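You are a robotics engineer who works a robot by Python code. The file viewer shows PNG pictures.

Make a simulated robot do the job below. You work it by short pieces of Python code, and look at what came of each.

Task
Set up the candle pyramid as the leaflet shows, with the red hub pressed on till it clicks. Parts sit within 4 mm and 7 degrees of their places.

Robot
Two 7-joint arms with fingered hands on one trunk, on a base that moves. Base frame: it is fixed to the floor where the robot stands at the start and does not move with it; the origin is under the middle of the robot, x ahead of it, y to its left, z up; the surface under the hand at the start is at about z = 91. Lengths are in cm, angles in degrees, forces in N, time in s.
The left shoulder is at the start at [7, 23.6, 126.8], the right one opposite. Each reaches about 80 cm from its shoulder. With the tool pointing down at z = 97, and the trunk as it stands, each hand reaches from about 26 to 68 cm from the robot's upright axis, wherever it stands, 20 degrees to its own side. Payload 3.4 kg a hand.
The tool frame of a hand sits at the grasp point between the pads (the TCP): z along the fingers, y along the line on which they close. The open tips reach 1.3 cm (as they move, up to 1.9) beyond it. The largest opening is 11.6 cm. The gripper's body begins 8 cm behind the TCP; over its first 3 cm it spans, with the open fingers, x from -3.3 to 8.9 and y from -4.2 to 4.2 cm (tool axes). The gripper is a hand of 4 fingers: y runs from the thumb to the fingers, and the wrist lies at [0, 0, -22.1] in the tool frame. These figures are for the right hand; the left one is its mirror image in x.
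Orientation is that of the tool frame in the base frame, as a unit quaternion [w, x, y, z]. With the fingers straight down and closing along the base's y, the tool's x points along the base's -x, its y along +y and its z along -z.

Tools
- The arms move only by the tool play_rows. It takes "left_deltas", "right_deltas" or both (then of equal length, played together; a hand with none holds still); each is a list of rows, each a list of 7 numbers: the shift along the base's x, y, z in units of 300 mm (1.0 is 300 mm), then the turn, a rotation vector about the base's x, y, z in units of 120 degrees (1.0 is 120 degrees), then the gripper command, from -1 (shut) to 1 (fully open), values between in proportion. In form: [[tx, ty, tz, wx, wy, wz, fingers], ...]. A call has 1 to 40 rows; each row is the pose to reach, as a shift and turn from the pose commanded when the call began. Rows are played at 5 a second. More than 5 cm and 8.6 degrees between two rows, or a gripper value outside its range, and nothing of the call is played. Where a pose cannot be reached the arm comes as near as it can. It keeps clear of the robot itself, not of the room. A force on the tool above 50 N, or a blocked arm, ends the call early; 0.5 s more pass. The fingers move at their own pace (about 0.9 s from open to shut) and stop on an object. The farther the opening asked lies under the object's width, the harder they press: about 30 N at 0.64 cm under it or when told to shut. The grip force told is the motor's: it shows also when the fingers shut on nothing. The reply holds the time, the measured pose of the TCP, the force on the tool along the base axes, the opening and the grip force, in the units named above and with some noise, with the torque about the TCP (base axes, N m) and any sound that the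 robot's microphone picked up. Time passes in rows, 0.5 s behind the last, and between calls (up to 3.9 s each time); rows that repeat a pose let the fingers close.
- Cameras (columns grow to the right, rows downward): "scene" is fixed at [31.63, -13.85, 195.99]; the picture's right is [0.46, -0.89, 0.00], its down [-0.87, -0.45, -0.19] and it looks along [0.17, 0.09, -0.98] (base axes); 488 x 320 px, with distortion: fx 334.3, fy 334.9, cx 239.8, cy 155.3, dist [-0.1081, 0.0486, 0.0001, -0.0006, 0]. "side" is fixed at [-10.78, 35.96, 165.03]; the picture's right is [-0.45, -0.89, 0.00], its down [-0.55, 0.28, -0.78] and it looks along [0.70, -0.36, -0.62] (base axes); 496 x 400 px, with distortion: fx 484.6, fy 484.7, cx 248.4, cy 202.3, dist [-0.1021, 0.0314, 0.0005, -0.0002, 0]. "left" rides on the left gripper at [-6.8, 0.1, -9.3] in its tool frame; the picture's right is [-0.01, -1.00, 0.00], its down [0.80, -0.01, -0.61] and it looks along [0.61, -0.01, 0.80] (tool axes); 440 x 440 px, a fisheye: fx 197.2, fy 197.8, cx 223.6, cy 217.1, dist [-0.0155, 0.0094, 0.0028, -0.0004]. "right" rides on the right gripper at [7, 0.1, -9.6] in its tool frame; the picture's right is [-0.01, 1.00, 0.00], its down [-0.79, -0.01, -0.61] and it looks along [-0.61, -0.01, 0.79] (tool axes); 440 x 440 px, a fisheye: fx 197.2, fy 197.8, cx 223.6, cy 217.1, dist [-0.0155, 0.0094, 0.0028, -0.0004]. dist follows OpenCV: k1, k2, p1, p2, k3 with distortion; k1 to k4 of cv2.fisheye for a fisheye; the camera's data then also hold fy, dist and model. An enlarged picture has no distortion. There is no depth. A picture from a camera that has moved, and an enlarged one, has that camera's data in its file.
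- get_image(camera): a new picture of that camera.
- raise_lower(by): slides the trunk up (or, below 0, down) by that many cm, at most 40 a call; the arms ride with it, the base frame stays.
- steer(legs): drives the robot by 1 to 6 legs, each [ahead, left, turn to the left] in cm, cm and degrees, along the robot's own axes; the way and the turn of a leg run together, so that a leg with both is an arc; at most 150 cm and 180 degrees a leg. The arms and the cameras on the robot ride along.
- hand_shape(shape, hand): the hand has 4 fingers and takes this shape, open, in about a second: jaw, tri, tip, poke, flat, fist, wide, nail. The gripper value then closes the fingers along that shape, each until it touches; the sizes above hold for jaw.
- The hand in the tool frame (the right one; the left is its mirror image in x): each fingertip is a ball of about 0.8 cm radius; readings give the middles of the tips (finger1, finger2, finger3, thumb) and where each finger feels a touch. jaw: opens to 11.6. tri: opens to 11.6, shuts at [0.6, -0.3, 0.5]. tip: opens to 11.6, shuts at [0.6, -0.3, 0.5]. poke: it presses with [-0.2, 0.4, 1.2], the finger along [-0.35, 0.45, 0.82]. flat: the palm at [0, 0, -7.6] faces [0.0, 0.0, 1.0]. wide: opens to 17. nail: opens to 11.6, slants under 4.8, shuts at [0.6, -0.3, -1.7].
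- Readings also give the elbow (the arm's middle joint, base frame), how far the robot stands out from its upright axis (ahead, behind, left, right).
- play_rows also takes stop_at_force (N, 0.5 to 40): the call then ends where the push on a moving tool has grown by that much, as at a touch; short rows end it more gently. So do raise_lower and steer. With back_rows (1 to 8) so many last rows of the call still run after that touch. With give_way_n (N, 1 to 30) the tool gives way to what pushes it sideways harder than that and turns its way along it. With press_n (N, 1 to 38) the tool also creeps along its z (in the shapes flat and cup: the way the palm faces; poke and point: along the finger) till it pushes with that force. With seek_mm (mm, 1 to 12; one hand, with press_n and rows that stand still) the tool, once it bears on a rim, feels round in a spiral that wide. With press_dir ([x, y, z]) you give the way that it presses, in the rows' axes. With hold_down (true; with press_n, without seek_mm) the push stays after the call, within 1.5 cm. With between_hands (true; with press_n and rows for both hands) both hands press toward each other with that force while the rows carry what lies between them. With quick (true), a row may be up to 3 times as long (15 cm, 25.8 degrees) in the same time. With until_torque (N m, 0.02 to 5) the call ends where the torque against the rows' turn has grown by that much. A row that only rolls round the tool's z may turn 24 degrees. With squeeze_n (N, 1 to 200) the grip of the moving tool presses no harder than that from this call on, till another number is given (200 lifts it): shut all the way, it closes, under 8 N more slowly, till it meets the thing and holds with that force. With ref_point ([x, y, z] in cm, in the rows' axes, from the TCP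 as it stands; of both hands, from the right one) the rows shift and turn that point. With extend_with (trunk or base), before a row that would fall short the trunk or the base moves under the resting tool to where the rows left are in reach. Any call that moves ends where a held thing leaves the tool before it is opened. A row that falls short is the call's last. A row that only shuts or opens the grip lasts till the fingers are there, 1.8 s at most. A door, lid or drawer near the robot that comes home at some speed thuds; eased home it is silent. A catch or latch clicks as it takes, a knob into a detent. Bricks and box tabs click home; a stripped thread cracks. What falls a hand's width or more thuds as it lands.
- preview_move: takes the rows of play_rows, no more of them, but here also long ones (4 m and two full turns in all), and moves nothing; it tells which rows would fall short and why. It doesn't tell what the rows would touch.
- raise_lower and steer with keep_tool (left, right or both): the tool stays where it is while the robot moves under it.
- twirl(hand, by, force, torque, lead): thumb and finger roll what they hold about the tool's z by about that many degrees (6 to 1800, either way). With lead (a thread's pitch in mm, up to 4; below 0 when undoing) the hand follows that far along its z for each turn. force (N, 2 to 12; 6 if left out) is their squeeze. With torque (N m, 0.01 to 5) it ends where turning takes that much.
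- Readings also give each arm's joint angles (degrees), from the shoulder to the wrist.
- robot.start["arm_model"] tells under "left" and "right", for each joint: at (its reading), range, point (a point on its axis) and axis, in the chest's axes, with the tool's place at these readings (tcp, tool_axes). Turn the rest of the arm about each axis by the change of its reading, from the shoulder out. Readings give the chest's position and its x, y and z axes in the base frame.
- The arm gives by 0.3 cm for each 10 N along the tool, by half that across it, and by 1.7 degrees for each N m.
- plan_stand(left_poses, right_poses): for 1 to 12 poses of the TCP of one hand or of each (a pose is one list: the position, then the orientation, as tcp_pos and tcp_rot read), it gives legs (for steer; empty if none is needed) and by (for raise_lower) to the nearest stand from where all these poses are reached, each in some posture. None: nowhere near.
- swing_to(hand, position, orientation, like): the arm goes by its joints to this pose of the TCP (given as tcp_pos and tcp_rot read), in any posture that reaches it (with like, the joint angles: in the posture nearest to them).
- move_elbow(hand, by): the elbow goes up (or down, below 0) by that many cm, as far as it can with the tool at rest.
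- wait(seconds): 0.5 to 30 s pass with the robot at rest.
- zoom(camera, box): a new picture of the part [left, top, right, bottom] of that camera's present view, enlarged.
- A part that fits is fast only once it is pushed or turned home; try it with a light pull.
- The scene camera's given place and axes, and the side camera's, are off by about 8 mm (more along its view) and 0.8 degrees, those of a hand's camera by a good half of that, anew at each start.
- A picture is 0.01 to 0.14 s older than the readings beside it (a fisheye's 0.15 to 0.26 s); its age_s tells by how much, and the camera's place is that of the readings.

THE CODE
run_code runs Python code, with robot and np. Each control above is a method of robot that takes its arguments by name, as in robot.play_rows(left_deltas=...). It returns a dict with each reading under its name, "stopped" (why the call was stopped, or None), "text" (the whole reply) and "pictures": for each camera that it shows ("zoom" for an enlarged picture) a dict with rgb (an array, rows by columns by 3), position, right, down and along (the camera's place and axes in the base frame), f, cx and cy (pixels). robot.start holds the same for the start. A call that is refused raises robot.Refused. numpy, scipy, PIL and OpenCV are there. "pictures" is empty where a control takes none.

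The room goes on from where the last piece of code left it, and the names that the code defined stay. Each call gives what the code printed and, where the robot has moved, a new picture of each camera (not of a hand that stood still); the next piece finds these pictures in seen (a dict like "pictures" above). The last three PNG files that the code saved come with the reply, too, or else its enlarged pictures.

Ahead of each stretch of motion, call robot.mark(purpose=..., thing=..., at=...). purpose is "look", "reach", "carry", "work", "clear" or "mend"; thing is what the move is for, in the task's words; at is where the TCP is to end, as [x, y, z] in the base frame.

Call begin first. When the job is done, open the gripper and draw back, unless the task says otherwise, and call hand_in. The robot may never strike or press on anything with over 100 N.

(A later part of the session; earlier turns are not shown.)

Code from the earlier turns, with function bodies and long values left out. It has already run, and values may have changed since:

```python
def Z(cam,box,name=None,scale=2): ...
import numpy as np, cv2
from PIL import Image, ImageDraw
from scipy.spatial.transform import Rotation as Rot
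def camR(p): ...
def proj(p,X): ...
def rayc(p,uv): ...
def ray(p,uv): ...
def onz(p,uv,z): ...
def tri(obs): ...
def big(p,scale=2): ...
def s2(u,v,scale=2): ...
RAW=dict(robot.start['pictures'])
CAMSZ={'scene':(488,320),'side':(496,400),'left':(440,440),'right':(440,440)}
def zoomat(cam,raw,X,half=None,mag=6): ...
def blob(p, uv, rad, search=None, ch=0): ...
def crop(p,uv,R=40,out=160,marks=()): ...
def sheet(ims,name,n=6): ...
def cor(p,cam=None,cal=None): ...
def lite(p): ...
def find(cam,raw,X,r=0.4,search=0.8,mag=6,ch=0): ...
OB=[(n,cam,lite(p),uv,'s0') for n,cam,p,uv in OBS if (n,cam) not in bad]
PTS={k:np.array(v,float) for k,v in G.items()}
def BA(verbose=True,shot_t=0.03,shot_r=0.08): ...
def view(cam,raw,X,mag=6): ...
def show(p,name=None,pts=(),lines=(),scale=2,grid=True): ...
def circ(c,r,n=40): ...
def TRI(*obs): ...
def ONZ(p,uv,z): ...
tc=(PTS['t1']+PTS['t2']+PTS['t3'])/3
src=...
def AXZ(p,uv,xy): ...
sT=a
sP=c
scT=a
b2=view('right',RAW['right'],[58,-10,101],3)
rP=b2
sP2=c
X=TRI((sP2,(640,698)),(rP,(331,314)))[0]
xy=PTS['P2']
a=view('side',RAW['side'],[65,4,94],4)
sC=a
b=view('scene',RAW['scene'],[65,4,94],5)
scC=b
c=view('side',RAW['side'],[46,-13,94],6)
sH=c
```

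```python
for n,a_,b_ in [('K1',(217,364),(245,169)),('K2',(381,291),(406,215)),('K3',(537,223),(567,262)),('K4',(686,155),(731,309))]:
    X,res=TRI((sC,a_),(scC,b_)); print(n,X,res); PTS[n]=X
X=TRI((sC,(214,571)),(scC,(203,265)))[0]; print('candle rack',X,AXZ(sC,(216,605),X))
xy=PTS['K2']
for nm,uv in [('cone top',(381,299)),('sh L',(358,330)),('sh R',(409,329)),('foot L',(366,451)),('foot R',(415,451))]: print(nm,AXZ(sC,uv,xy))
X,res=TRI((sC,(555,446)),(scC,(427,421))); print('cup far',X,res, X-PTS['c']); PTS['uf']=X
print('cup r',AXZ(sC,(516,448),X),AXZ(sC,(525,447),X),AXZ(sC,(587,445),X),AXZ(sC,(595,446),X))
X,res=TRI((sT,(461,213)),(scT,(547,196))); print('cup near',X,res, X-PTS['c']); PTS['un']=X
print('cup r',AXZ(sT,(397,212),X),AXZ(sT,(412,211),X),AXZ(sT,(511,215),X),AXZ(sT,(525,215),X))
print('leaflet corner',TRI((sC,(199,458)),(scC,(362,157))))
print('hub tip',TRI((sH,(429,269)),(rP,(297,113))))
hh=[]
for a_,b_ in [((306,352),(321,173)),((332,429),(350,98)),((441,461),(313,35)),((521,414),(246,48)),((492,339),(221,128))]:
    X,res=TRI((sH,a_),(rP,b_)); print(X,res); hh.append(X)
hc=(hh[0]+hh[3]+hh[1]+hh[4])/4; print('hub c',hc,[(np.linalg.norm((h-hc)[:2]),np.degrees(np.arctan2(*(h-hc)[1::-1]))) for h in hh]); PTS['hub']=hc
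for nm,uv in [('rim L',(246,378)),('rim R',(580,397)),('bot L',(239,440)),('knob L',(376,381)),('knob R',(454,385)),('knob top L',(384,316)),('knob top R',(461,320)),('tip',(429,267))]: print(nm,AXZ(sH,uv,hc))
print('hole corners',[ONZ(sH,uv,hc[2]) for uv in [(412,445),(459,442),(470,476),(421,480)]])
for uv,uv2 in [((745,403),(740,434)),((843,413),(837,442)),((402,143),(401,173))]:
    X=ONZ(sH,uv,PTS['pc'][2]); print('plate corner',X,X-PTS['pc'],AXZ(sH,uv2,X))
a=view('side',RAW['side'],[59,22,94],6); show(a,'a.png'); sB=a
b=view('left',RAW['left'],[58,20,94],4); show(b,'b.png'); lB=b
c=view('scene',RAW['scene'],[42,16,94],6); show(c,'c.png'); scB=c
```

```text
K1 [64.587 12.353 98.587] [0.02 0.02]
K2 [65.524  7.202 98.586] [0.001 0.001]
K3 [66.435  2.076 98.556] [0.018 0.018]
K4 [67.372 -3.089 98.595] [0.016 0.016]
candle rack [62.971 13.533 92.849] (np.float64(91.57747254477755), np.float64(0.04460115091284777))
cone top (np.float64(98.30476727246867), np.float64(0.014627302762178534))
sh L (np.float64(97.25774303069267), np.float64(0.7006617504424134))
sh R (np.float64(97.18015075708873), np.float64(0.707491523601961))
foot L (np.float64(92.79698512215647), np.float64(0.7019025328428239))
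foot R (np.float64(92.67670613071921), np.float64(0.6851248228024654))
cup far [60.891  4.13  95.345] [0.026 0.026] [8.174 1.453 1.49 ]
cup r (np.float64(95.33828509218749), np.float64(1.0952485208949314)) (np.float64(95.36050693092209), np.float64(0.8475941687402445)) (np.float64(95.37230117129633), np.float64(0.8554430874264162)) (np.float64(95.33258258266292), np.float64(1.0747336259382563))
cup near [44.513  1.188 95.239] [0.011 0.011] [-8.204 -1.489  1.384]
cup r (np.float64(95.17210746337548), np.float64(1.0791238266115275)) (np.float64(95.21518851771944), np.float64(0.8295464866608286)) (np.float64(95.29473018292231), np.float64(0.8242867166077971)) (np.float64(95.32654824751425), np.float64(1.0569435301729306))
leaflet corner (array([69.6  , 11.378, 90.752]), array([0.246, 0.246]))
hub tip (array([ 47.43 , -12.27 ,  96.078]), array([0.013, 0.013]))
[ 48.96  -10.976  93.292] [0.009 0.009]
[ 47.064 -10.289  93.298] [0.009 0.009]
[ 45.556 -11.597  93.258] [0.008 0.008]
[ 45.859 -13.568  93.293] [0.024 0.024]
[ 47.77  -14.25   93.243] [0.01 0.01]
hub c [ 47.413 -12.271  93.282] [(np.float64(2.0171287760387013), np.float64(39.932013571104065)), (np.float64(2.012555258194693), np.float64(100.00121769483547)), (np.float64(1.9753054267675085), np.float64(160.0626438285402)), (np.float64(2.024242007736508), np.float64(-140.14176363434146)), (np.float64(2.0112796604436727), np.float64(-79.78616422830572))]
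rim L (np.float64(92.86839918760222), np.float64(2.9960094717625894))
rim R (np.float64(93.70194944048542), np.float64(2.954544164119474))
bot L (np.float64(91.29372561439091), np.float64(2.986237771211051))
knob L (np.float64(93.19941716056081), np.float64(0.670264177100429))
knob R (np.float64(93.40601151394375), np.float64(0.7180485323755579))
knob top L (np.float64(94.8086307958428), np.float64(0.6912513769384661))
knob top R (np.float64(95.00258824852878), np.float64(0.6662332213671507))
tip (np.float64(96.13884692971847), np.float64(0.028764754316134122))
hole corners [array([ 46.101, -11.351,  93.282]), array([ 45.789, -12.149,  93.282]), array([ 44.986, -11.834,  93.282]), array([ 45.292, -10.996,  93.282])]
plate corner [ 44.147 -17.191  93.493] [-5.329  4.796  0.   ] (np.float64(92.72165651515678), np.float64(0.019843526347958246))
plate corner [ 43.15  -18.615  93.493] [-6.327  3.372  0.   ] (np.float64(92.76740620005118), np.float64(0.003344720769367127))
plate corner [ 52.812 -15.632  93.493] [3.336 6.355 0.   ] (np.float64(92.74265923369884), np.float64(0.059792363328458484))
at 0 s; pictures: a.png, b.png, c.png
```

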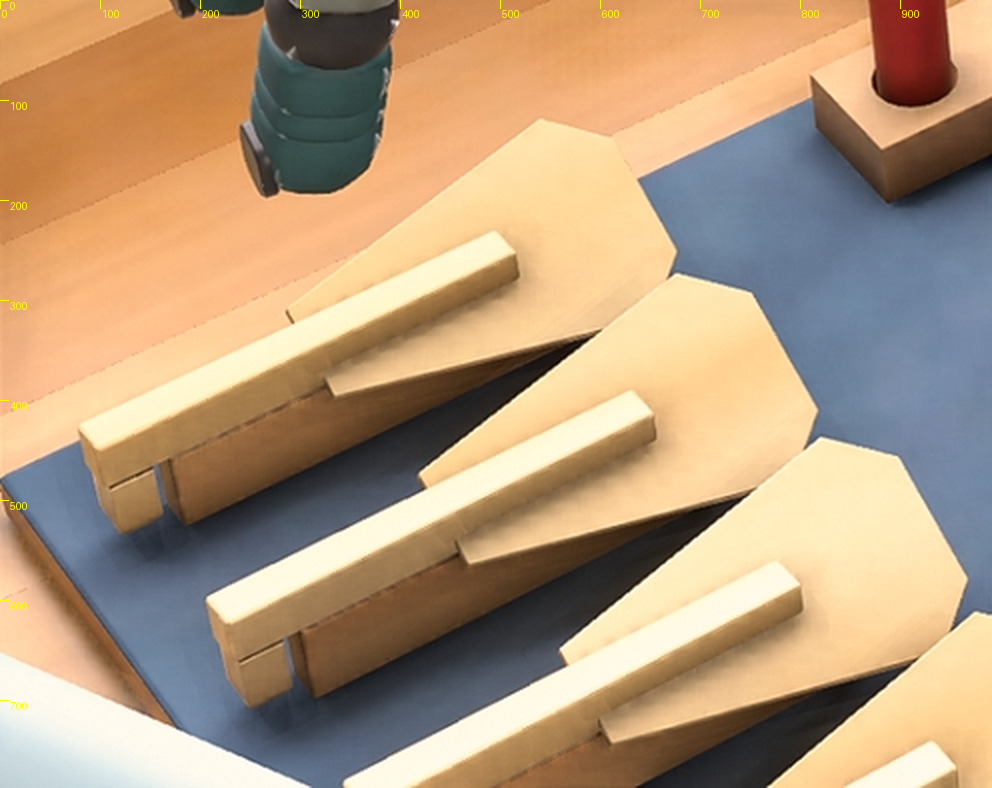

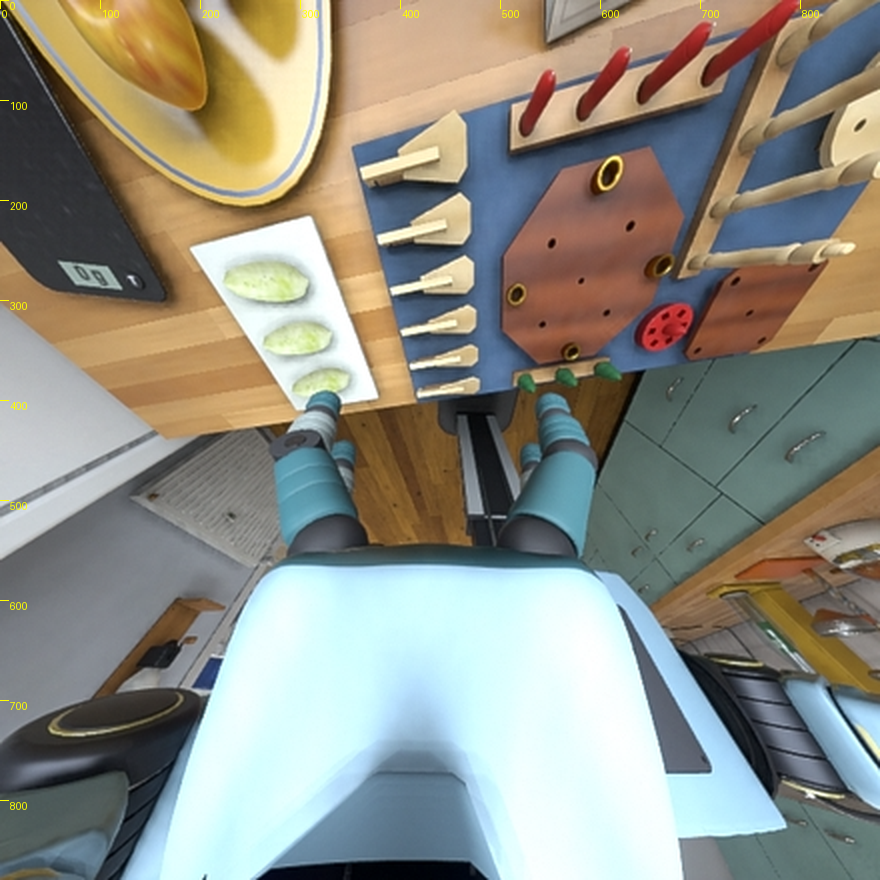

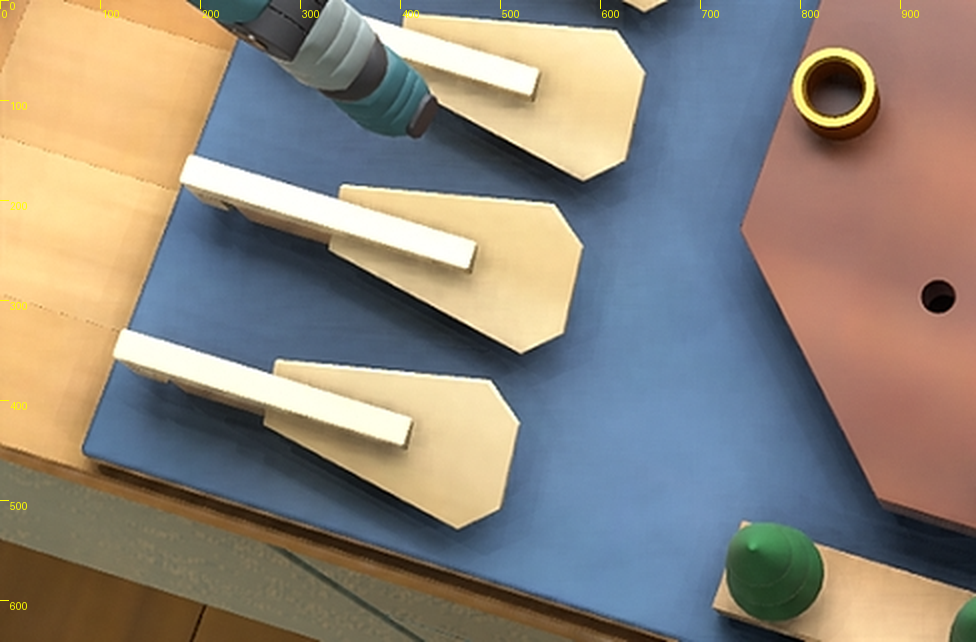

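```python
a=view('scene',RAW['scene'],[57,20,94],6); show(a,'a.png'); scB2=a
b=Z('left',[160,10,260,110]); b['cam']='left'; show(b,'b.png'); lB=b
c=Z('left',[180,100,270,190]); c['cam']='left'; show(c,'c.png'); lB2=c
```

```text
at 0 s; pictures: a.png, b.png, c.png
```

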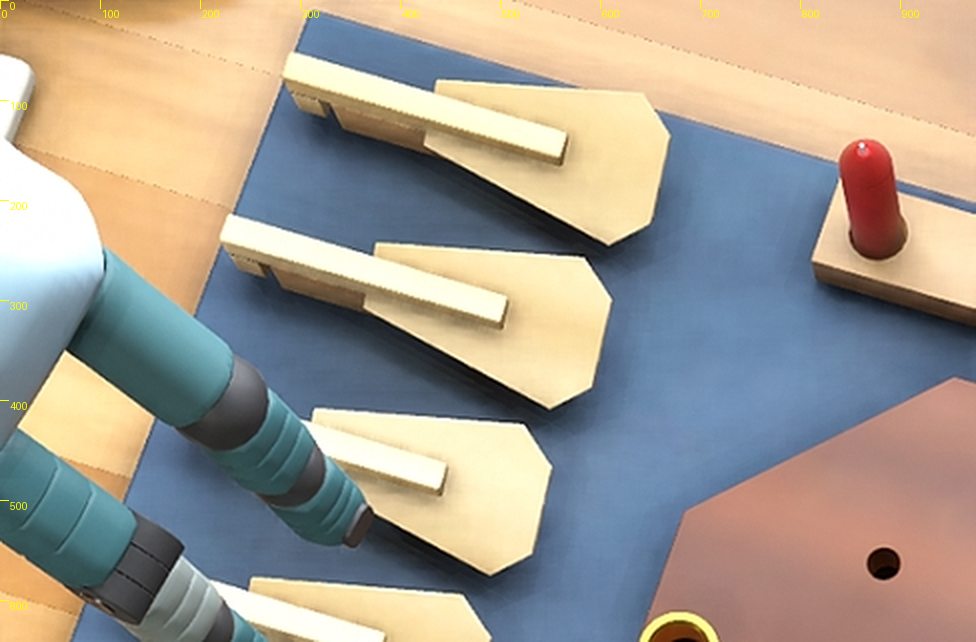

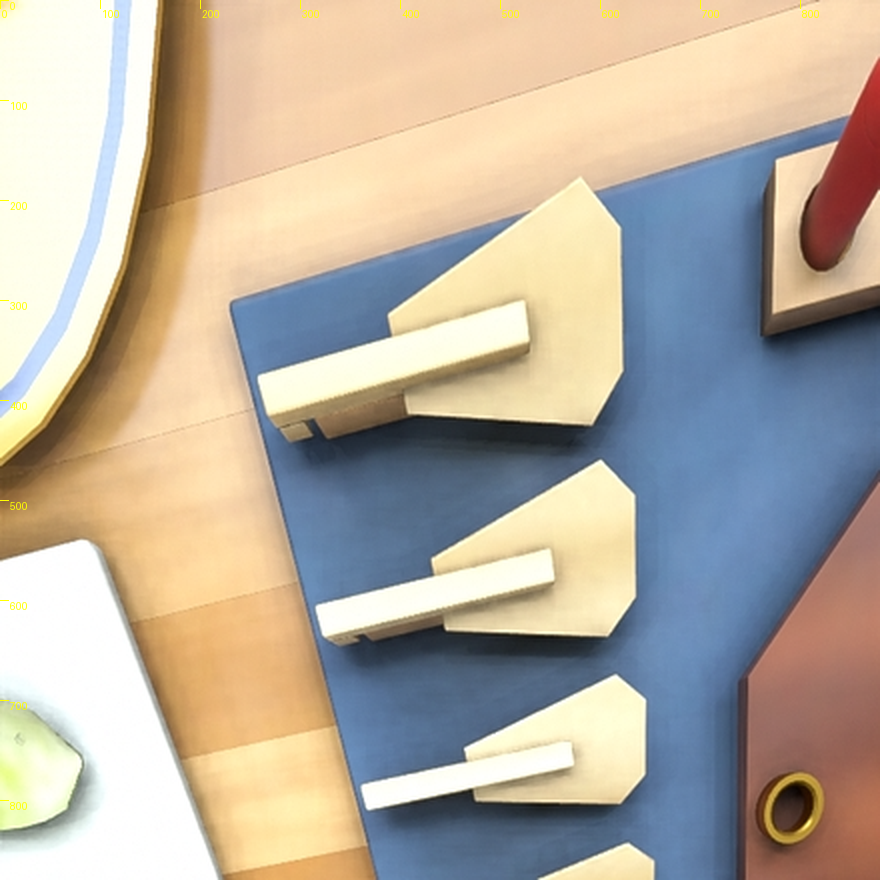

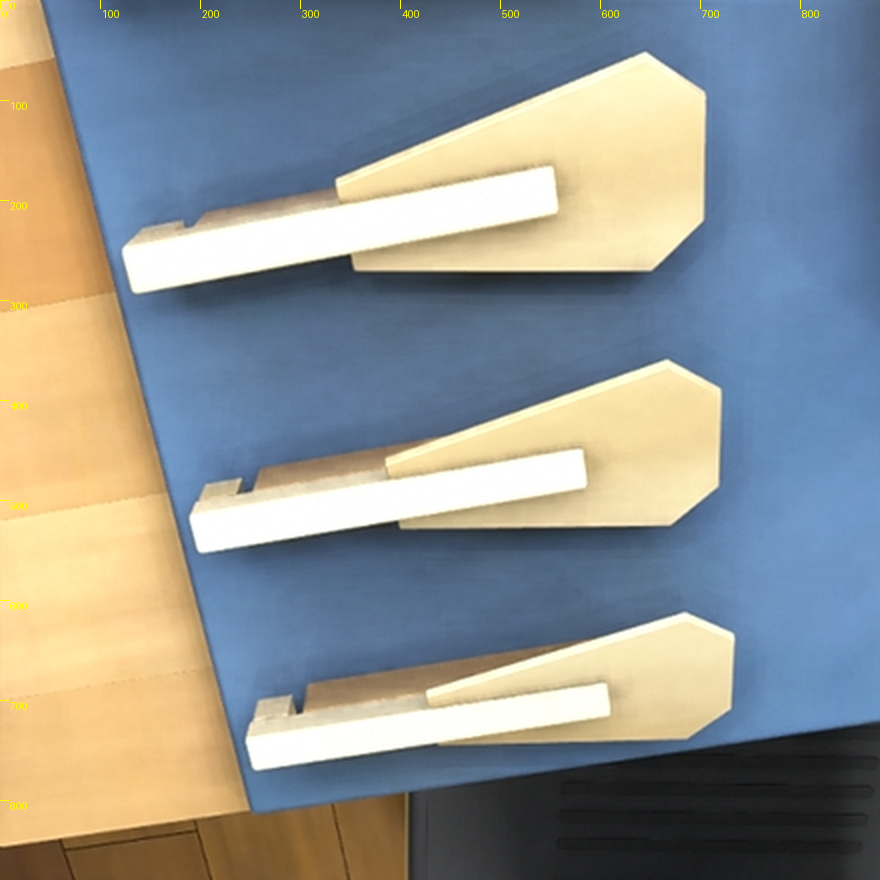

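```python
def T3(*o):
    X,r=TRI(*o); return X,r.max()
# blade 2 (second from far): top corners
A=T3((sB,(206,601)),(scB2,(229,213)),(lB,(315,606)))
B=T3((sB,(225,626)),(scB2,(220,239)),(lB,(323,637)))
C=T3((sB,(634,390)),(scB2,(509,295)),(lB,(552,548)))
D=T3((sB,(654,412)),(scB2,(501,321)),(lB,(554,579)))
print(A,B,C,D)
o=(A[0]+B[0])/2; e=((C[0]+D[0])/2-o); print('len',np.linalg.norm(e),'az',np.degrees(np.arctan2(e[1],e[0])),'w',np.linalg.norm(A[0]-B[0])); e[2]=0; e/=np.linalg.norm(e); n=np.cross([0,0,1],e)
loc=lambda X:np.array([(X-o)@e,(X-o)@n,(X-o)[2]])
def onplane(p,uv,P,N):
    q=cor(p); d=ray(q,s2(*uv)); return q['position']+d*((P-q['position'])@N)/(d@N)
for nm,uv in [('bar bottom',(233,660)),('peg TL',(238,661)),('peg TR',(285,640)),('peg BL',(250,708)),('peg BR',(291,688)),('rest TL',(301,633)),('rest BL',(316,698)),('pad root',(456,542)),('end bot',(656,438))]:
    print(nm,loc(onplane(sB,uv,B[0],n)))
for nm,a_,b_,c_ in [('root far',(419,474),(377,243),(431,561)),('root near',(467,561),(363,308),(445,629)),('far',(678,274),(585,257),(603,460)),('tip far',(752,292),(612,297),(636,495)),('tip near',(818,411),(592,387),(636,597))]:
    X,r=T3((sB,a_),(scB2,b_),(lB,c_)); print(nm,loc(X),r)
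X,r=T3((scB2,(550,408)),(lB,(609,637)));print('near',loc(X),r)
zb=o[2]
for nm,p,q1,q2 in [('B1',scB2,((290,53),(282,79)),((569,131),(561,157))),('B3',lB,((361,783),(366,810)),((572,741),(574,766))),('B4',lB2,((122,247),(133,294)),((555,165),(558,212))),('B5',lB2,((190,513),(199,553)),((584,449),(587,487))),('B6',lB2,((246,736),(254,771)),((608,683),(610,715))),('B5s',scB,((189,155),(180,182)),((477,241),(469,268))),('B6s',scB,((122,329),(113,356)),((412,419),(404,446)))]:
    a=np.mean([ONZ(p,u,zb) for u in q1],0); b=np.mean([ONZ(p,u,zb) for u in q2],0)
    print(nm,a,b,np.linalg.norm(b-a),np.degrees(np.arctan2(*(b-a)[1::-1])))
print(o)
```

```text
(array([56.598, 27.845, 93.989]), np.float64(0.03583288030834597)) (array([55.845, 27.698, 94.036]), np.float64(0.04142729715634655)) (array([57.996, 19.945, 94.073]), np.float64(0.05116679960365251)) (array([57.285, 19.82 , 94.092]), np.float64(0.01737168487582425))
len 8.015503316091802 az -79.7993513586262 w 0.768912934154343
bar bottom [-0.02  -0.384 -0.782]
peg TL [ 0.058 -0.384 -0.859]
peg TR [ 0.904 -0.384 -0.909]
peg BL [ 0.089 -0.384 -2.037]
peg BR [ 0.838 -0.384 -2.049]
rest TL [ 1.193 -0.384 -0.93 ]
rest BL [ 1.221 -0.384 -2.558]
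pad root [ 4.112 -0.384 -0.612]
end bot [ 7.955 -0.384 -0.495]
root far [4.119 0.725 0.1  ] 0.028712329934535295
root near [ 4.112 -0.833 -0.7  ] 0.039539103850525746
far [9.773 1.794 0.673] 0.04623488586672016
tip far [10.743  1.018  0.298] 0.0754026770834754
tip near [10.718 -1.113 -0.911] 0.03907208888431493
near [ 9.765 -1.943 -1.11 ] 0.006467121293453951
B1 [60.999 28.612 94.013] [62.509 20.768 94.013] 7.987909761685149 -79.10287150532471
B3 [51.409 26.882 94.013] [52.768 18.985 94.013] 8.01288090273216 -80.23128612574673
B4 [46.55  26.008 94.013] [47.966 18.117 94.013] 8.01709250827878 -79.82678203477195
B5 [41.739 25.14  94.013] [43.11  17.252 94.013] 8.006045731523027 -80.14191484659871
B6 [36.9   24.284 94.013] [38.277 16.401 94.013] 8.001835212611946 -80.09160267512928
B5s [41.738 25.221 94.013] [43.214 17.343 94.013] 8.015032014567584 -79.38384522394583
B6s [36.915 24.386 94.013] [38.337 16.481 94.013] 8.031250141781342 -79.80622970937677
[56.221 27.771 94.013]
at 0 s; pictures: none, as the robot has not moved
```

```python
for i in range(4):
    r=robot.get_image(camera='right'); p=r['pictures']['right']
    print(p['position'],p['along'],p['right'],p['age_s'])
print(r['text']); print(r.keys())
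print(robot.start['right_tcp_pos'],robot.start['right_tcp_rot'])
r=robot.preview_move(right_deltas=[[11/30,-3/30,-9/30,0,0,0,0]]); print(r['text']); print(r.keys())
a=Z('side',[290,50,390,150],'a.png'); b=Z('side',[115,130,235,250],'b.png')
```

```text
[ 47.52 -16.21 127.63] [ 0.605 -0.008 -0.796] [ 0.01   1.    -0.002] 0.169
[ 47.52 -16.21 127.63] [ 0.605 -0.008 -0.796] [ 0.01   1.    -0.002] 0.169
[ 47.52 -16.21 127.63] [ 0.605 -0.008 -0.796] [ 0.01   1.    -0.002] 0.169
[ 47.52 -16.21 127.63] [ 0.605 -0.008 -0.796] [ 0.01   1.    -0.002] 0.169
taken
dict_keys(['stopped', 'text', 'taken', 'pictures'])
[54.43, -16.29, 117.89] [-0.001, 0.0, 1.0, 0.0]
right hand would fall short: row 1 (row 1: the arm is stretched; short by 0.9 cm and 0.0 degrees; no clear posture reaches the last pose from here; it does with the base 10.0 cm ahead and 0.0 to the left; it does with the tool turned by [0.0, -15.0, 0.0] degrees about the base axes; with extend_with the robot looks for a place from which the rows are in reach)
right fingertips at the last pose, as now bent (base frame): [[63.5, -12.8, 108.6], [67.3, -12.8, 108.6], [67.3, -26.0, 108.6], [63.5, -26.0, 108.6]]
dict_keys(['stopped', 'text', 'right hand would fall short', 'right fingertips at the last pose, as now bent (base frame)', 'pictures'])
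at 0 s; pictures: scene, side, a.png, b.png
```

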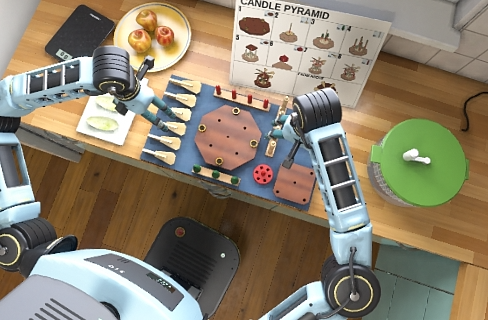

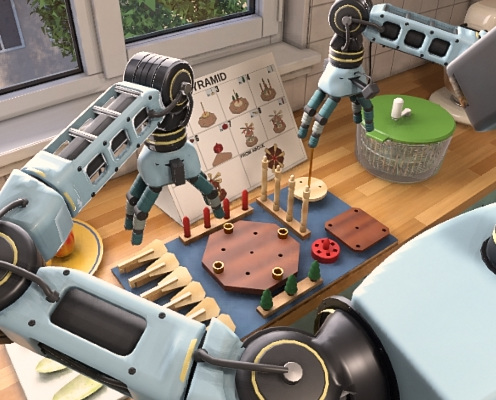

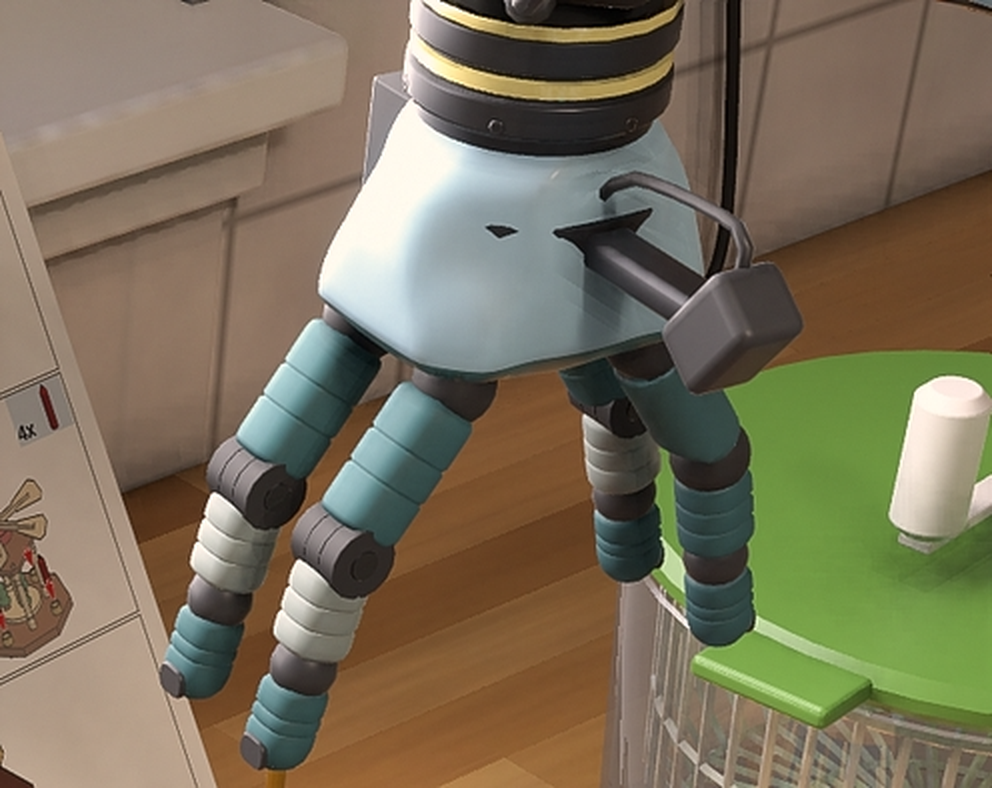

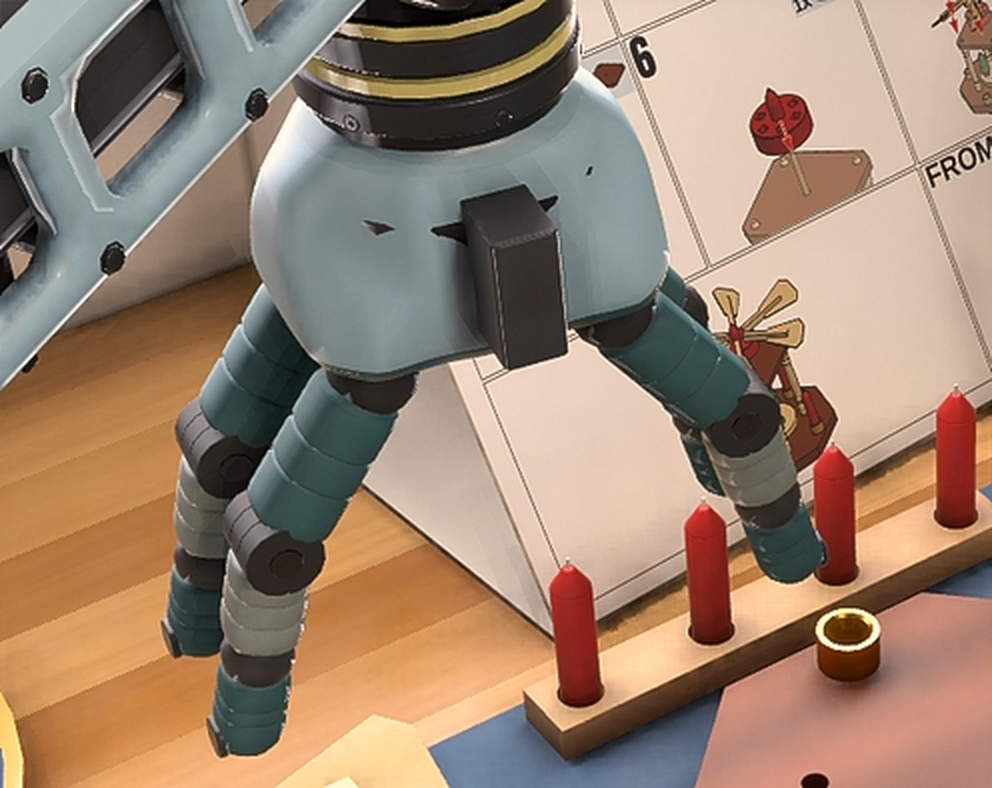

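```python
src = r'''
from scipy.spatial.transform import Slerp
R0=np.diag([-1.,1,-1])
def Rz(a): return Rot.from_euler('z',a,degrees=True).as_matrix()
def Rv(v): return Rot.from_rotvec(np.radians(np.array(v,float))).as_matrix()
def q2R(q): return Rot.from_quat([q[1],q[2],q[3],q[0]]).as_matrix()
def R2q(R):
    q=Rot.from_matrix(R).as_quat(); return [q[3],q[0],q[1],q[2]]
def rv(R): return np.degrees(Rot.from_matrix(R).as_rotvec())
def dirv(a): return np.array([np.cos(np.radians(a)),np.sin(np.radians(a)),0.])
def ORI(hand,camaz,tilt=0,side=0):
    # camera on the side camaz (azimuth); wrist leans toward the camera's side by tilt (below 0: away from it)
    R=Rz(camaz-180 if hand=='right' else camaz)@R0
    R=Rv(dirv(camaz+90)*tilt)@R
    return Rv(dirv(camaz)*side)@R
def pose(h,s=None):
    s=s or S; return np.array(s[h+'_tcp_pos'],float),q2R(s[h+'_tcp_rot'])
AM=robot.start['arm_model']
def FK(h,q,chest=None):
    m=AM[h]; R=np.eye(3); t=np.zeros(3); P=[]; A=[]
    for i in range(7):
        p=np.array(m['point'][i]); a=np.array(m['axis'][i]); a=a/np.linalg.norm(a)
        P.append(R@p+t); A.append(R@a)
        Ri=Rv(a*(q[i]-m['at'][i])); t=t+R@(p-Ri@p); R=R@Ri
    c=np.array(S['chest position'] if chest is None else chest); C=np.array(S['chest axes']).T
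    return C@(R@np.array(m['tcp'])+t)+c, C@R@np.array(m['tool_axes']).T, np.array(P)@C.T+c, np.array(A)@C.T
def IK(h,pos,R,q0,it=60,chest=None):
    q=np.array(q0,float); rg=np.array(AM[h]['range'])
    for k in range(it):
        p,Rc,P,A=FK(h,q,chest)
        e=np.concatenate([pos-p,np.radians(rv(R@Rc.T))*20])
        if np.linalg.norm(e)<.01: break
        J=np.vstack([np.cross(A,p-P).T,A.T*20])
        x=(q-rg.mean(1))/((rg[:,1]-rg[:,0])/2); W=np.diag(1/(1+30*np.clip(np.abs(x)-.7,0,1)**2*10))
        dq=W@J.T@np.linalg.solve(J@W@J.T+np.eye(6)*.5,e)
        dq=np.degrees(dq); dq*=min(1,15/max(np.abs(dq).max(),1e-9))
        q=np.clip(q+dq,rg[:,0]+2,rg[:,1]-2)
    return q,np.linalg.norm(e)
def g_of(gap): return float(np.clip(gap/11.6*2-1,-1,1))
GRIP={'left':1.,'right':1.}
def traj(h,wps,start=None,smooth=0.5,g0=None):
    # wps: dicts p,R,g,v (cm/s),w (deg/s),t (least time). gives list of (p,R,g) at 5 Hz
    p,R=start or pose(h); g=GRIP[h] if g0 is None else g0
    dt=0.02; Ps=[p]; Qs=[Rot.from_matrix(R).as_quat()]; Gs=[g]
    for w in wps:
        p2=np.array(w.get('p',p),float); R2=w.get('R',R); g2=w.get('g',g)
        r=rv(R2@R.T)
        T=max(np.linalg.norm(p2-p)/w.get('v',16),np.linalg.norm(r)/w.get('w',38),w.get('t',0),abs(g2-g)/2*1.0,dt)
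        n=int(np.ceil(T/dt))
        for i in range(1,n+1):
            s=i/n; Ps.append(p+(p2-p)*s); q=Rot.from_matrix(Rv(r*s)@R).as_quat()
            Qs.append(q if q@Qs[-1]>0 else -q); Gs.append(g+(g2-g)*s)
        p,R,g=p2,R2,g2
    D=np.hstack([Ps,Qs,np.array(Gs)[:,None]]); k=max(int(smooth/dt),1)
    D=np.vstack([np.repeat(D[:1],k-1,0),D,np.repeat(D[-1:],k-1,0)])
    D=np.stack([np.convolve(D[:,j],np.ones(k)/k,'valid') for j in range(8)],1)
    n=max(int(np.ceil((len(D)-1)*dt/0.2)),1)
    ix=np.linspace(0,len(D)-1,n+1)[1:]
    D=np.stack([np.interp(ix,np.arange(len(D)),D[:,j]) for j in range(8)],1)
    return [(d[:3],Rot.from_quat(d[3:7]).as_matrix(),float(np.clip(d[7],-1,1))) for d in D]
def rows(h,tr,start=None):
    p,R=start or pose(h); out=[]; last=np.zeros(3)
    for a,B,g in tr:
        r=rv(B@R.T); n=np.linalg.norm(r)
        if n>90:
            alt=r/n*(n-360)
            if np.linalg.norm(alt-last)<np.linalg.norm(r-last): r=alt
        last=r
        out.append([float(x) for x in list((a-p)/30)+list(r/120)+[g]])
    return out
LOG=[]
def upd(r,quiet=False):
    global S
    S={**S,**{k:v for k,v in r.items() if k!='pictures'}}; LOG.append({k:v for k,v in r.items() if k!='pictures'})
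    for c,p in r.get('pictures',{}).items(): RAW[c]=p
    return r
def rep(h,r=None):
    r=r or S
    print('t',r['time'],'stopped:',r['stopped'])
    for k in ['tcp_pos','tcp_rot','contact_force','wrist_torque','finger_gap','gripper_force','fingertips','joint angles']:
        print(' ',k,r.get(h+'_'+k),end=';' if k not in('tcp_rot','gripper_force','fingertips','joint angles') else '\n')
    known=('time','left_','right_','trunk travel','robot x','stands out','chest ')
    for l in r['text'].split('\n'):
        if (not l.startswith(known)) or 'touch' in l or 'mean' in l: print('  |',l)
def play(trs,**kw):
    n=max(len(t) for t in trs.values()); a={}
    for h,t in trs.items():
        t=list(t)+[t[-1]]*(n-len(t)); a[h+'_deltas']=rows(h,t)
    for i in range(0,n,40):
        if i>0:
            a={}
            for h,t in trs.items():
                t=list(t)+[t[-1]]*(n-len(t)); a[h+'_deltas']=rows(h,t[i:],start=t[i-1][:2])
        r=upd(robot.play_rows(**{k:v[:40] for k,v in a.items()},**kw))
        if r['stopped']: break
    for h,t in trs.items(): GRIP[h]=t[-1][2]
    for h in trs: rep(h,r)
    return r
def prev(h,tr):
    if len(tr)>40: tr=[tr[i] for i in np.linspace(0,len(tr)-1,40).round().astype(int)]
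    r=robot.preview_move(**{h+'_deltas':rows(h,tr)}); print(len(tr),'rows;',r['text'].split('\n')[0]); return r
def fresh(*cams):
    for c in cams or ['scene','side','left','right']:
        RAW[c]=robot.get_image(camera=c)['pictures'][c]
'''
open('/workdir/lib.py','a').write(src); exec(src)
S={k:v for k,v in robot.start.items() if k!='pictures'}
for h in ['left','right']:
    p,R,P,A=FK(h,S[h+'_joint angles']); print(p,pose(h)[0],rv(R@pose(h)[1].T),np.linalg.norm(P[3]-P[1]),np.linalg.norm(P[5]-P[3]))
a['cam']='side'; p,R=pose('right')
for nm,uv in [('base',(455,385)),('pip',(345,552)),('dip',(303,667)),('tip',(287,737))]:
    X=onplane(a,uv,p+R@[1.9,0,0],R[:,0]); print(nm,R.T@(X-p))
for nm,uv in [('tbase',(640,355)),('pip',(711,460)),('dip',(718,560)),('tip',(720,613))]:
    X=onplane(a,uv,p+R@[1.9,0,0],R[:,0]); print(nm,R.T@(X-p))
for nm,uv in [('cam',(735,325)),('cam low',(705,393)),('cam far',(802,320))]:
    X=onplane(a,uv,p,R[:,1]); print(nm,R.T@(X-p))
print('wrist r',AXZ(a,(408,75),p),AXZ(a,(672,105),p),AXZ(a,(415,0),p))
sc=cor(RAW['scene'],'scene'); print('base front',[onz(sc,uv,15) for uv in [(238,245),(215,226),(180,217),(238,265)]])
print('leaflet top', [onz(sc,(395,22),z) for z in (110,115,120)])
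sd=cor(RAW['side'],'side'); print(tri([(sc,(393,22)),(sd,(266,52))]),tri([(sc,(353,108)),(sd,(306,158))]))
```

```text
[ 44.82   20.101 116.883] [ 45.08  19.96 116.83] [ 0.036 -0.123 -0.04 ] 27.4987991307318 30.481928745058177
[ 54.23  -16.331 118.22 ] [ 54.43 -16.29 117.89] [ 0.001 -0.206  0.054] 27.50100489423626 30.489339036211796
base [ 1.9    2.516 -7.459]
pip [ 1.9    5.128 -3.727]
dip [ 1.9    5.988 -0.829]
tip [1.9   6.242 1.06 ]
tbase [ 1.9   -2.876 -7.067]
pip [ 1.9   -5.67  -3.664]
dip [ 1.9   -6.488 -0.687]
tip [ 1.9   -6.88   0.933]
cam [  8.091   0.    -11.064]
cam low [ 7.525  0.    -9.2  ]
cam far [ 10.091   0.    -12.027]
wrist r (np.float64(131.46482308085734), np.float64(2.7746559811153637)) (np.float64(131.30726506336026), np.float64(3.214150962577859)) (np.float64(133.21471118674643), np.float64(2.810930194078169))
base front [array([ 20.009, -16.574,  15.   ]), array([23.063, -1.258, 15.   ]), array([18.489, 17.494, 15.   ]), array([ 10.975, -21.301,  15.   ])]
leaflet top [array([102.021, -26.754, 110.   ]), array([ 97.865, -25.978, 115.   ]), array([ 93.709, -25.203, 120.   ])]
(array([ 97.139, -24.853, 116.24 ]), array([0.657, 0.657])) (array([ 80.68 , -28.597,  91.55 ]), array([0.116, 0.116]))
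at 0 s; pictures: none, as the robot has not moved
```

```python
robot.mark(purpose='reach',thing='turntable spindle',at=[65.9,-19.6,105.5])
r=upd(robot.hand_shape(shape='tri',hand='right')); print(r['text'])
fresh()
a=Z('side',[290,50,390,150],'a.png')
```

```text
time: 0.9
left_tcp_pos: [45.03, 19.98, 116.82]
left_tcp_rot: [-0.001, -0.001, 1.0, 0.0]
left_contact_force: [-0.6, -0.6, -0.2]
left_wrist_torque: [0.01, 0.0, -0.01]
left_finger_gap: 11.61
left_gripper_force: 0.0
left_shape: jaw
left_fingertips: [[-1.86, 6.65, 0.51], [1.95, 6.61, 0.48], [1.91, -6.6, 0.49], [-1.89, -6.64, 0.47]]
left_joint angles: [103.4, 50.7, -84.5, 105.0, -77.5, 102.9, -33.8]
left_elbow: [26.0, 43.24, 131.75]
right_tcp_pos: [54.39, -16.27, 117.9]
right_tcp_rot: [-0.001, 0.0, 1.0, 0.0]
right_contact_force: [-0.3, -0.2, -0.3]
right_wrist_torque: [0.03, 0.0, -0.01]
right_finger_gap: 11.61
right_gripper_force: 0.0
right_shape: tri
right_fingertips: [[1.93, 6.56, 0.5], [-1.96, 6.55, 0.49], [-1.89, -6.62, 0.56], [1.92, -6.66, 0.5]]
right_joint angles: [106.4, 30.8, -90.6, 74.2, -78.5, 101.2, 134.4]
right_elbow: [30.88, -34.92, 134.01]
trunk travel left (down, up): [-77.5, 16.5]
robot x, y, heading: [-0.52, -0.13, 0.3]
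stands out: [59.5, 26.3, 49.6, 41.7]
chest position: [0.5, 0.09, 126.85]
chest axes: [[1.0, 0.0, -0.0031], [0.0, 1.0, -0.0003], [0.0031, 0.0003, 1.0]]
at 1 s; pictures: scene, side, a.png
```

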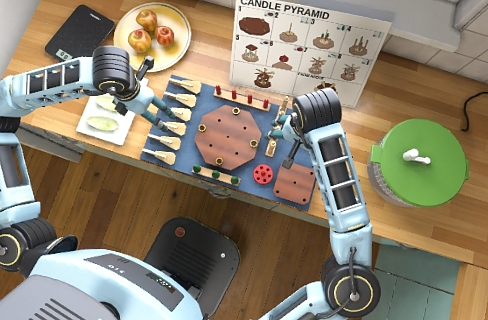

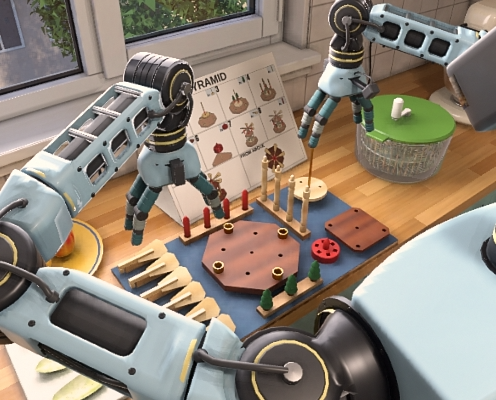

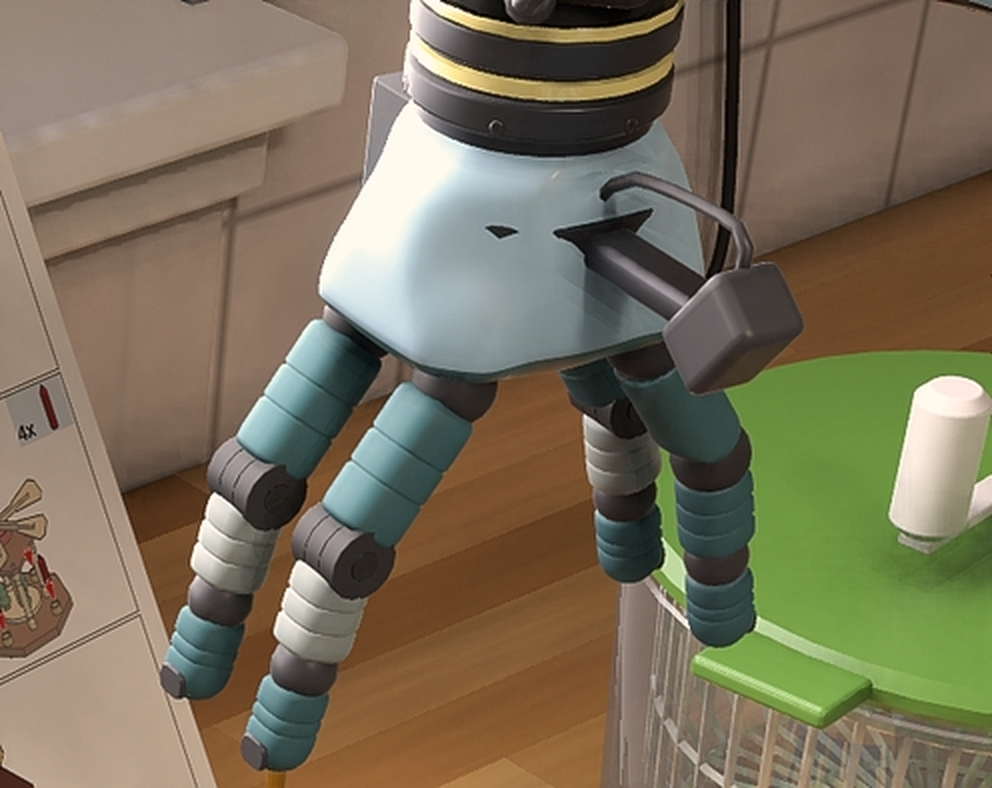

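```python
Rg=ORI('right',185,20)
tgt=np.array([tc[0],tc[1],106.0])
hov=tgt-Rg@[0.6,0,7.5]
tr=traj('right',[dict(p=hov,R=Rg,g=g_of(3.0),v=10,w=20)])
prev('right',tr)
prev('right',traj('right',[dict(p=tgt-Rg@[0.6,0,0.5],R=Rg)]))
r=play({'right':tr}); print(hov)
```

```text
8 rows; every row is in reach
8 rows; every row is in reach
t 3.8 stopped: None
  tcp_pos [63.77, -19.91, 113.54];  tcp_rot [0.175, -0.045, 0.984, 0.008]
  contact_force [0.1, 0.6, -0.3];  wrist_torque [-0.01, 0.03, -0.03];  finger_gap 2.94;  gripper_force 0.1
  fingertips [[1.8, 2.23, 0.41], [-1.87, 2.21, 0.36], [-1.91, -2.2, 0.36], [1.84, -2.4, 0.49]]
  joint angles [100.6, 35.8, -92.8, 74.4, -94.0, 78.8, 124.2]
  | right joints allow a turn about the tool's z of: [50.0, -290.0]
[ 63.888 -19.736 113.253]
at 4 s; pictures: scene, right, side
```

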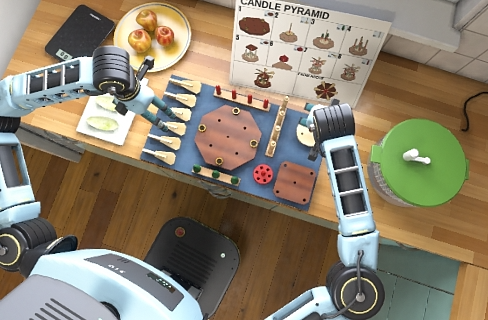

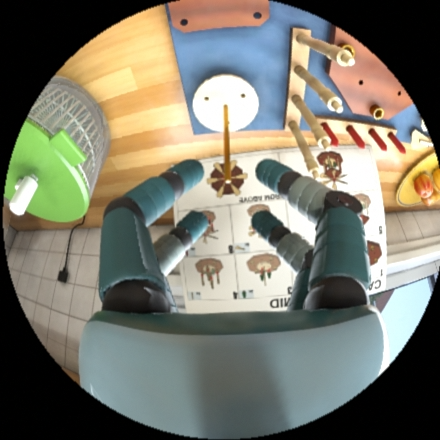

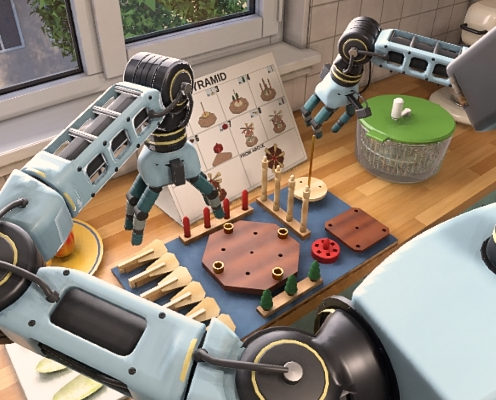

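```python
src = r'''
HR={'c':.35,'fr':.45,'fl':.45,'nl':.45,'nr':.45,'pc':.39,'pnr':.485,'pnl':.485,'pfl':.485,'pfr':.485,'t1':.34,'t2':.34,'t3':.34}
def rectify(p,X,half,n=161,yaw=0):
    q=cor(p); a=np.linspace(-half,half,n); U,V=np.meshgrid(a,a)
    e1=-dirv(yaw+90); e2=-dirv(yaw)
    P=np.array(X,float)+U.reshape(-1,1)*e1+V.reshape(-1,1)*e2
    uv=proj(q,P).astype(np.float32).reshape(n,n,2)
    return cv2.remap(p['rgb'],uv[...,0],uv[...,1],cv2.INTER_CUBIC),(lambda u,v:np.array(X,float)+(u/(n-1)*2-1)*half*e1+(v/(n-1)*2-1)*half*e2)
def hole(cam,X,r,search=.6,mag=None):
    X=np.array(X,float); raw=RAW[cam]; q=cor(raw,cam)
    c=(X-q['position'])@camR(q); d=np.linalg.norm(c)
    if c[2]/d<0.3: return None
    uv=proj(q,X); W,H=CAMSZ[cam]
    if not(8<uv[0]<W-8 and 8<uv[1]<H-8): return None
    if mag is None: mag=6 if cam in('scene','side') else float(np.clip(440/(4.5/d*197),3,10))
    try: p=view(cam,raw,X,mag)
    except Exception as e: return None
    half=r*2.2+search; im,back=rectify(p,X,half); k=160/(2*half)
    b=blob({'rgb':im},np.array([80.,80]),r*k,search=search*k)
    if b is None: return None
    Y=back(*b[0]); ax=b[1]/k
    ok=abs(ax[0]/r-1)<.16 and abs(ax[1]/r-1)<.16
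    cv2.circle(im,(int(round(b[0][0]*16)),int(round(b[0][1]*16))),int(r*k*16),(0,255,0) if ok else (255,0,255),1,cv2.LINE_AA,4)
    return dict(p=p,uv=proj(cor(p),Y),X=Y,ax=ax,ok=ok,im=im)
def observe(cam,names,shot,add=True,search=.6,name='a.png'):
    ims=[]
    for n in names:
        h=hole(cam,PTS[n],HR[n],search)
        if h is None: continue
        print(n,cam,(h['X']-PTS[n])[:2],h['ax']*2,h['ok']); 
        cv2.putText(h['im'],n,(2,12),0,.45,(255,255,0)); ims.append(h['im'])
        if h['ok'] and add: OB.append((n,cam,lite(h['p']),h['uv'],shot,0.012))
    if ims and name: sheet(ims,name,7)
'''
open('/workdir/lib.py','a').write(src); exec(src)
for c in seen: RAW[c]=seen[c]
fresh()
print(RAW['right']['position'],seen['right']['position'],pose('right')[0]+pose('right')[1]@[7,.1,-9.6])
observe('right',list(HR),'s1')
observe('scene',['t1','t2','t3','pfl'],'s1',name='b.png')
BA()
```

```text
[ 54.01 -20.79 120.18] [ 54.01 -20.79 120.18] [ 53.921 -20.712 120.138]
c right [ 0.067 -0.036] [0.674 0.682] True
fr right [ 0.102 -0.059] [0.868 0.877] True
fl right [ 0.07 -0.01] [0.855 0.873] True
nr right [-0.385 -0.107] [1.477 1.998] False
pfl right [ 0.114 -0.173] [0.943 0.96 ] True
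pfr right [ 0.127 -0.193] [0.932 0.941] True
t1 right [ 0.186 -0.133] [0.663 0.675] True
t2 right [ 0.552 -0.225] [0.908 1.804] False
t3 right [ 0.155 -0.129] [0.655 0.674] True
t2 scene [-0.117 -0.696] [0.657 2.016] False
t3 scene [-0.027 -0.001] [0.677 0.678] True
pfl scene [-0.007 -0.004] [0.967 0.972] True
scene [-0.414  0.225  1.199  0.25  -0.442  0.195] +- [0.363 0.377 0.422 0.221 0.201 0.154]
side [-0.226  0.692 -0.22  -0.013  0.251 -0.269] +- [0.279 0.282 0.492 0.103 0.142 0.123]
left [-0.084  0.389 -0.837  0.281 -0.485 -0.084] +- [0.222 0.193 0.209 0.168 0.157 0.151]
right [-0.297 -0.032 -0.339 -0.15  -0.08   0.127] +- [0.249 0.171 0.17  0.157 0.13  0.136]
c [52.566  2.582 94.087] +- [0.176 0.213 0.287]
fl [55.99   7.461 94.083] +- [0.173 0.214 0.288]
fr [57.457 -0.853 94.083] +- [0.169 0.217 0.287]
nl [47.683  6.002 94.079] +- [0.186 0.211 0.288]
nr [49.137 -2.314 94.089] +- [0.181 0.216 0.287]
pc [ 49.248 -22.092  93.731] +- [0.186 0.265 0.29 ]
pfl [ 52.665 -17.203  93.727] +- [0.177 0.249 0.289]
pfr [ 54.14  -25.528  93.731] +- [0.18  0.279 0.29 ]
pnl [ 44.351 -18.657  93.73 ] +- [0.196 0.253 0.29 ]
pnr [ 45.817 -26.994  93.732] +- [0.197 0.283 0.29 ]
t1 [ 64.691 -22.351  94.756] +- [0.181 0.271 0.289]
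t2 [ 68.451 -19.223  94.726] +- [0.188 0.263 0.29 ]
t3 [ 63.854 -17.552  94.751] +- [0.174 0.255 0.289]
rms 0.006242921801528682
('left', 's0') [-0.001  0.003 -0.003  0.018 -0.027 -0.006]
('right', 's0') [-0.051  0.023 -0.01  -0.032  0.014 -0.022]
('right', 's1') [ 0.045 -0.023  0.008  0.022 -0.019  0.031]
at 4 s; pictures: a.png, b.png
```

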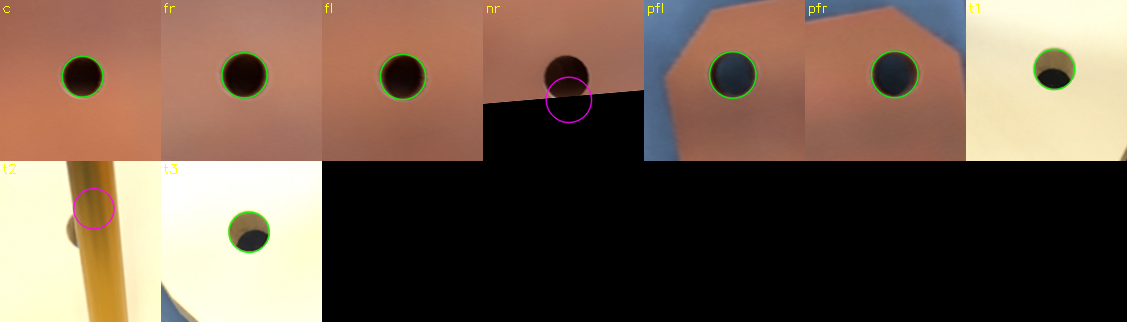

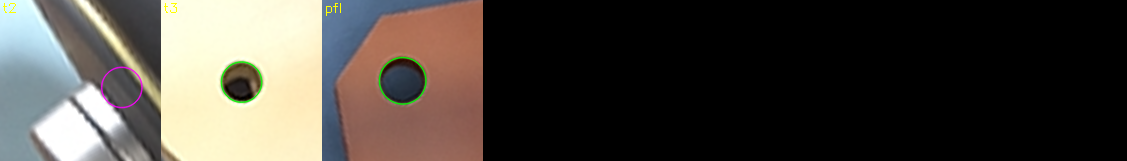

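```python
src = r'''
def ball(p,X,r,n=40):
    q=cor(p); d=np.array(X)-q['position']; L=np.linalg.norm(d); d/=L
    e1=np.cross(d,[0,0.1,1.]); e1/=np.linalg.norm(e1); e2=np.cross(d,e1)
    a=np.linspace(0,2*np.pi,n+1); rr=r*np.sqrt(1-(r/L)**2)
    return X-d*r*r/L+rr*(np.outer(np.cos(a),e1)+np.outer(np.sin(a),e2))
def tips(h):
    p,R=pose(h); return np.array(S[h+'_fingertips'])@R.T+p
def rod(p,A,B,r,r2=None):
    q=cor(p); A=np.array(A,float); B=np.array(B,float); n=np.cross(B-A,A-q['position']); n/=np.linalg.norm(n); r2=r if r2 is None else r2
    return [[A+n*r,B+n*r2],[A-n*r,B-n*r2]]
'''
open('/workdir/lib.py','a').write(src); exec(src)
tc=(PTS['t1']+PTS['t2']+PTS['t3'])/3; print(tc)
a=Z('right',[160,120,300,260]); a['cam']='right'
show(a,'a.png',pts=[tc+[0,0,14.5]],lines=[ball(a,X,.8) for X in tips('right')]+rod(a,tc,tc+[0,0,14.5],.3))
b=view('side',RAW['side'],tc+[0,0,15],6)
show(b,'b.png',pts=[tc+[0,0,14.5]],lines=[ball(b,X,.8) for X in tips('right')]+rod(b,tc,tc+[0,0,14.5],.3))
```

```text
[ 65.665 -19.709  94.744]
at 4 s; pictures: a.png, b.png
```

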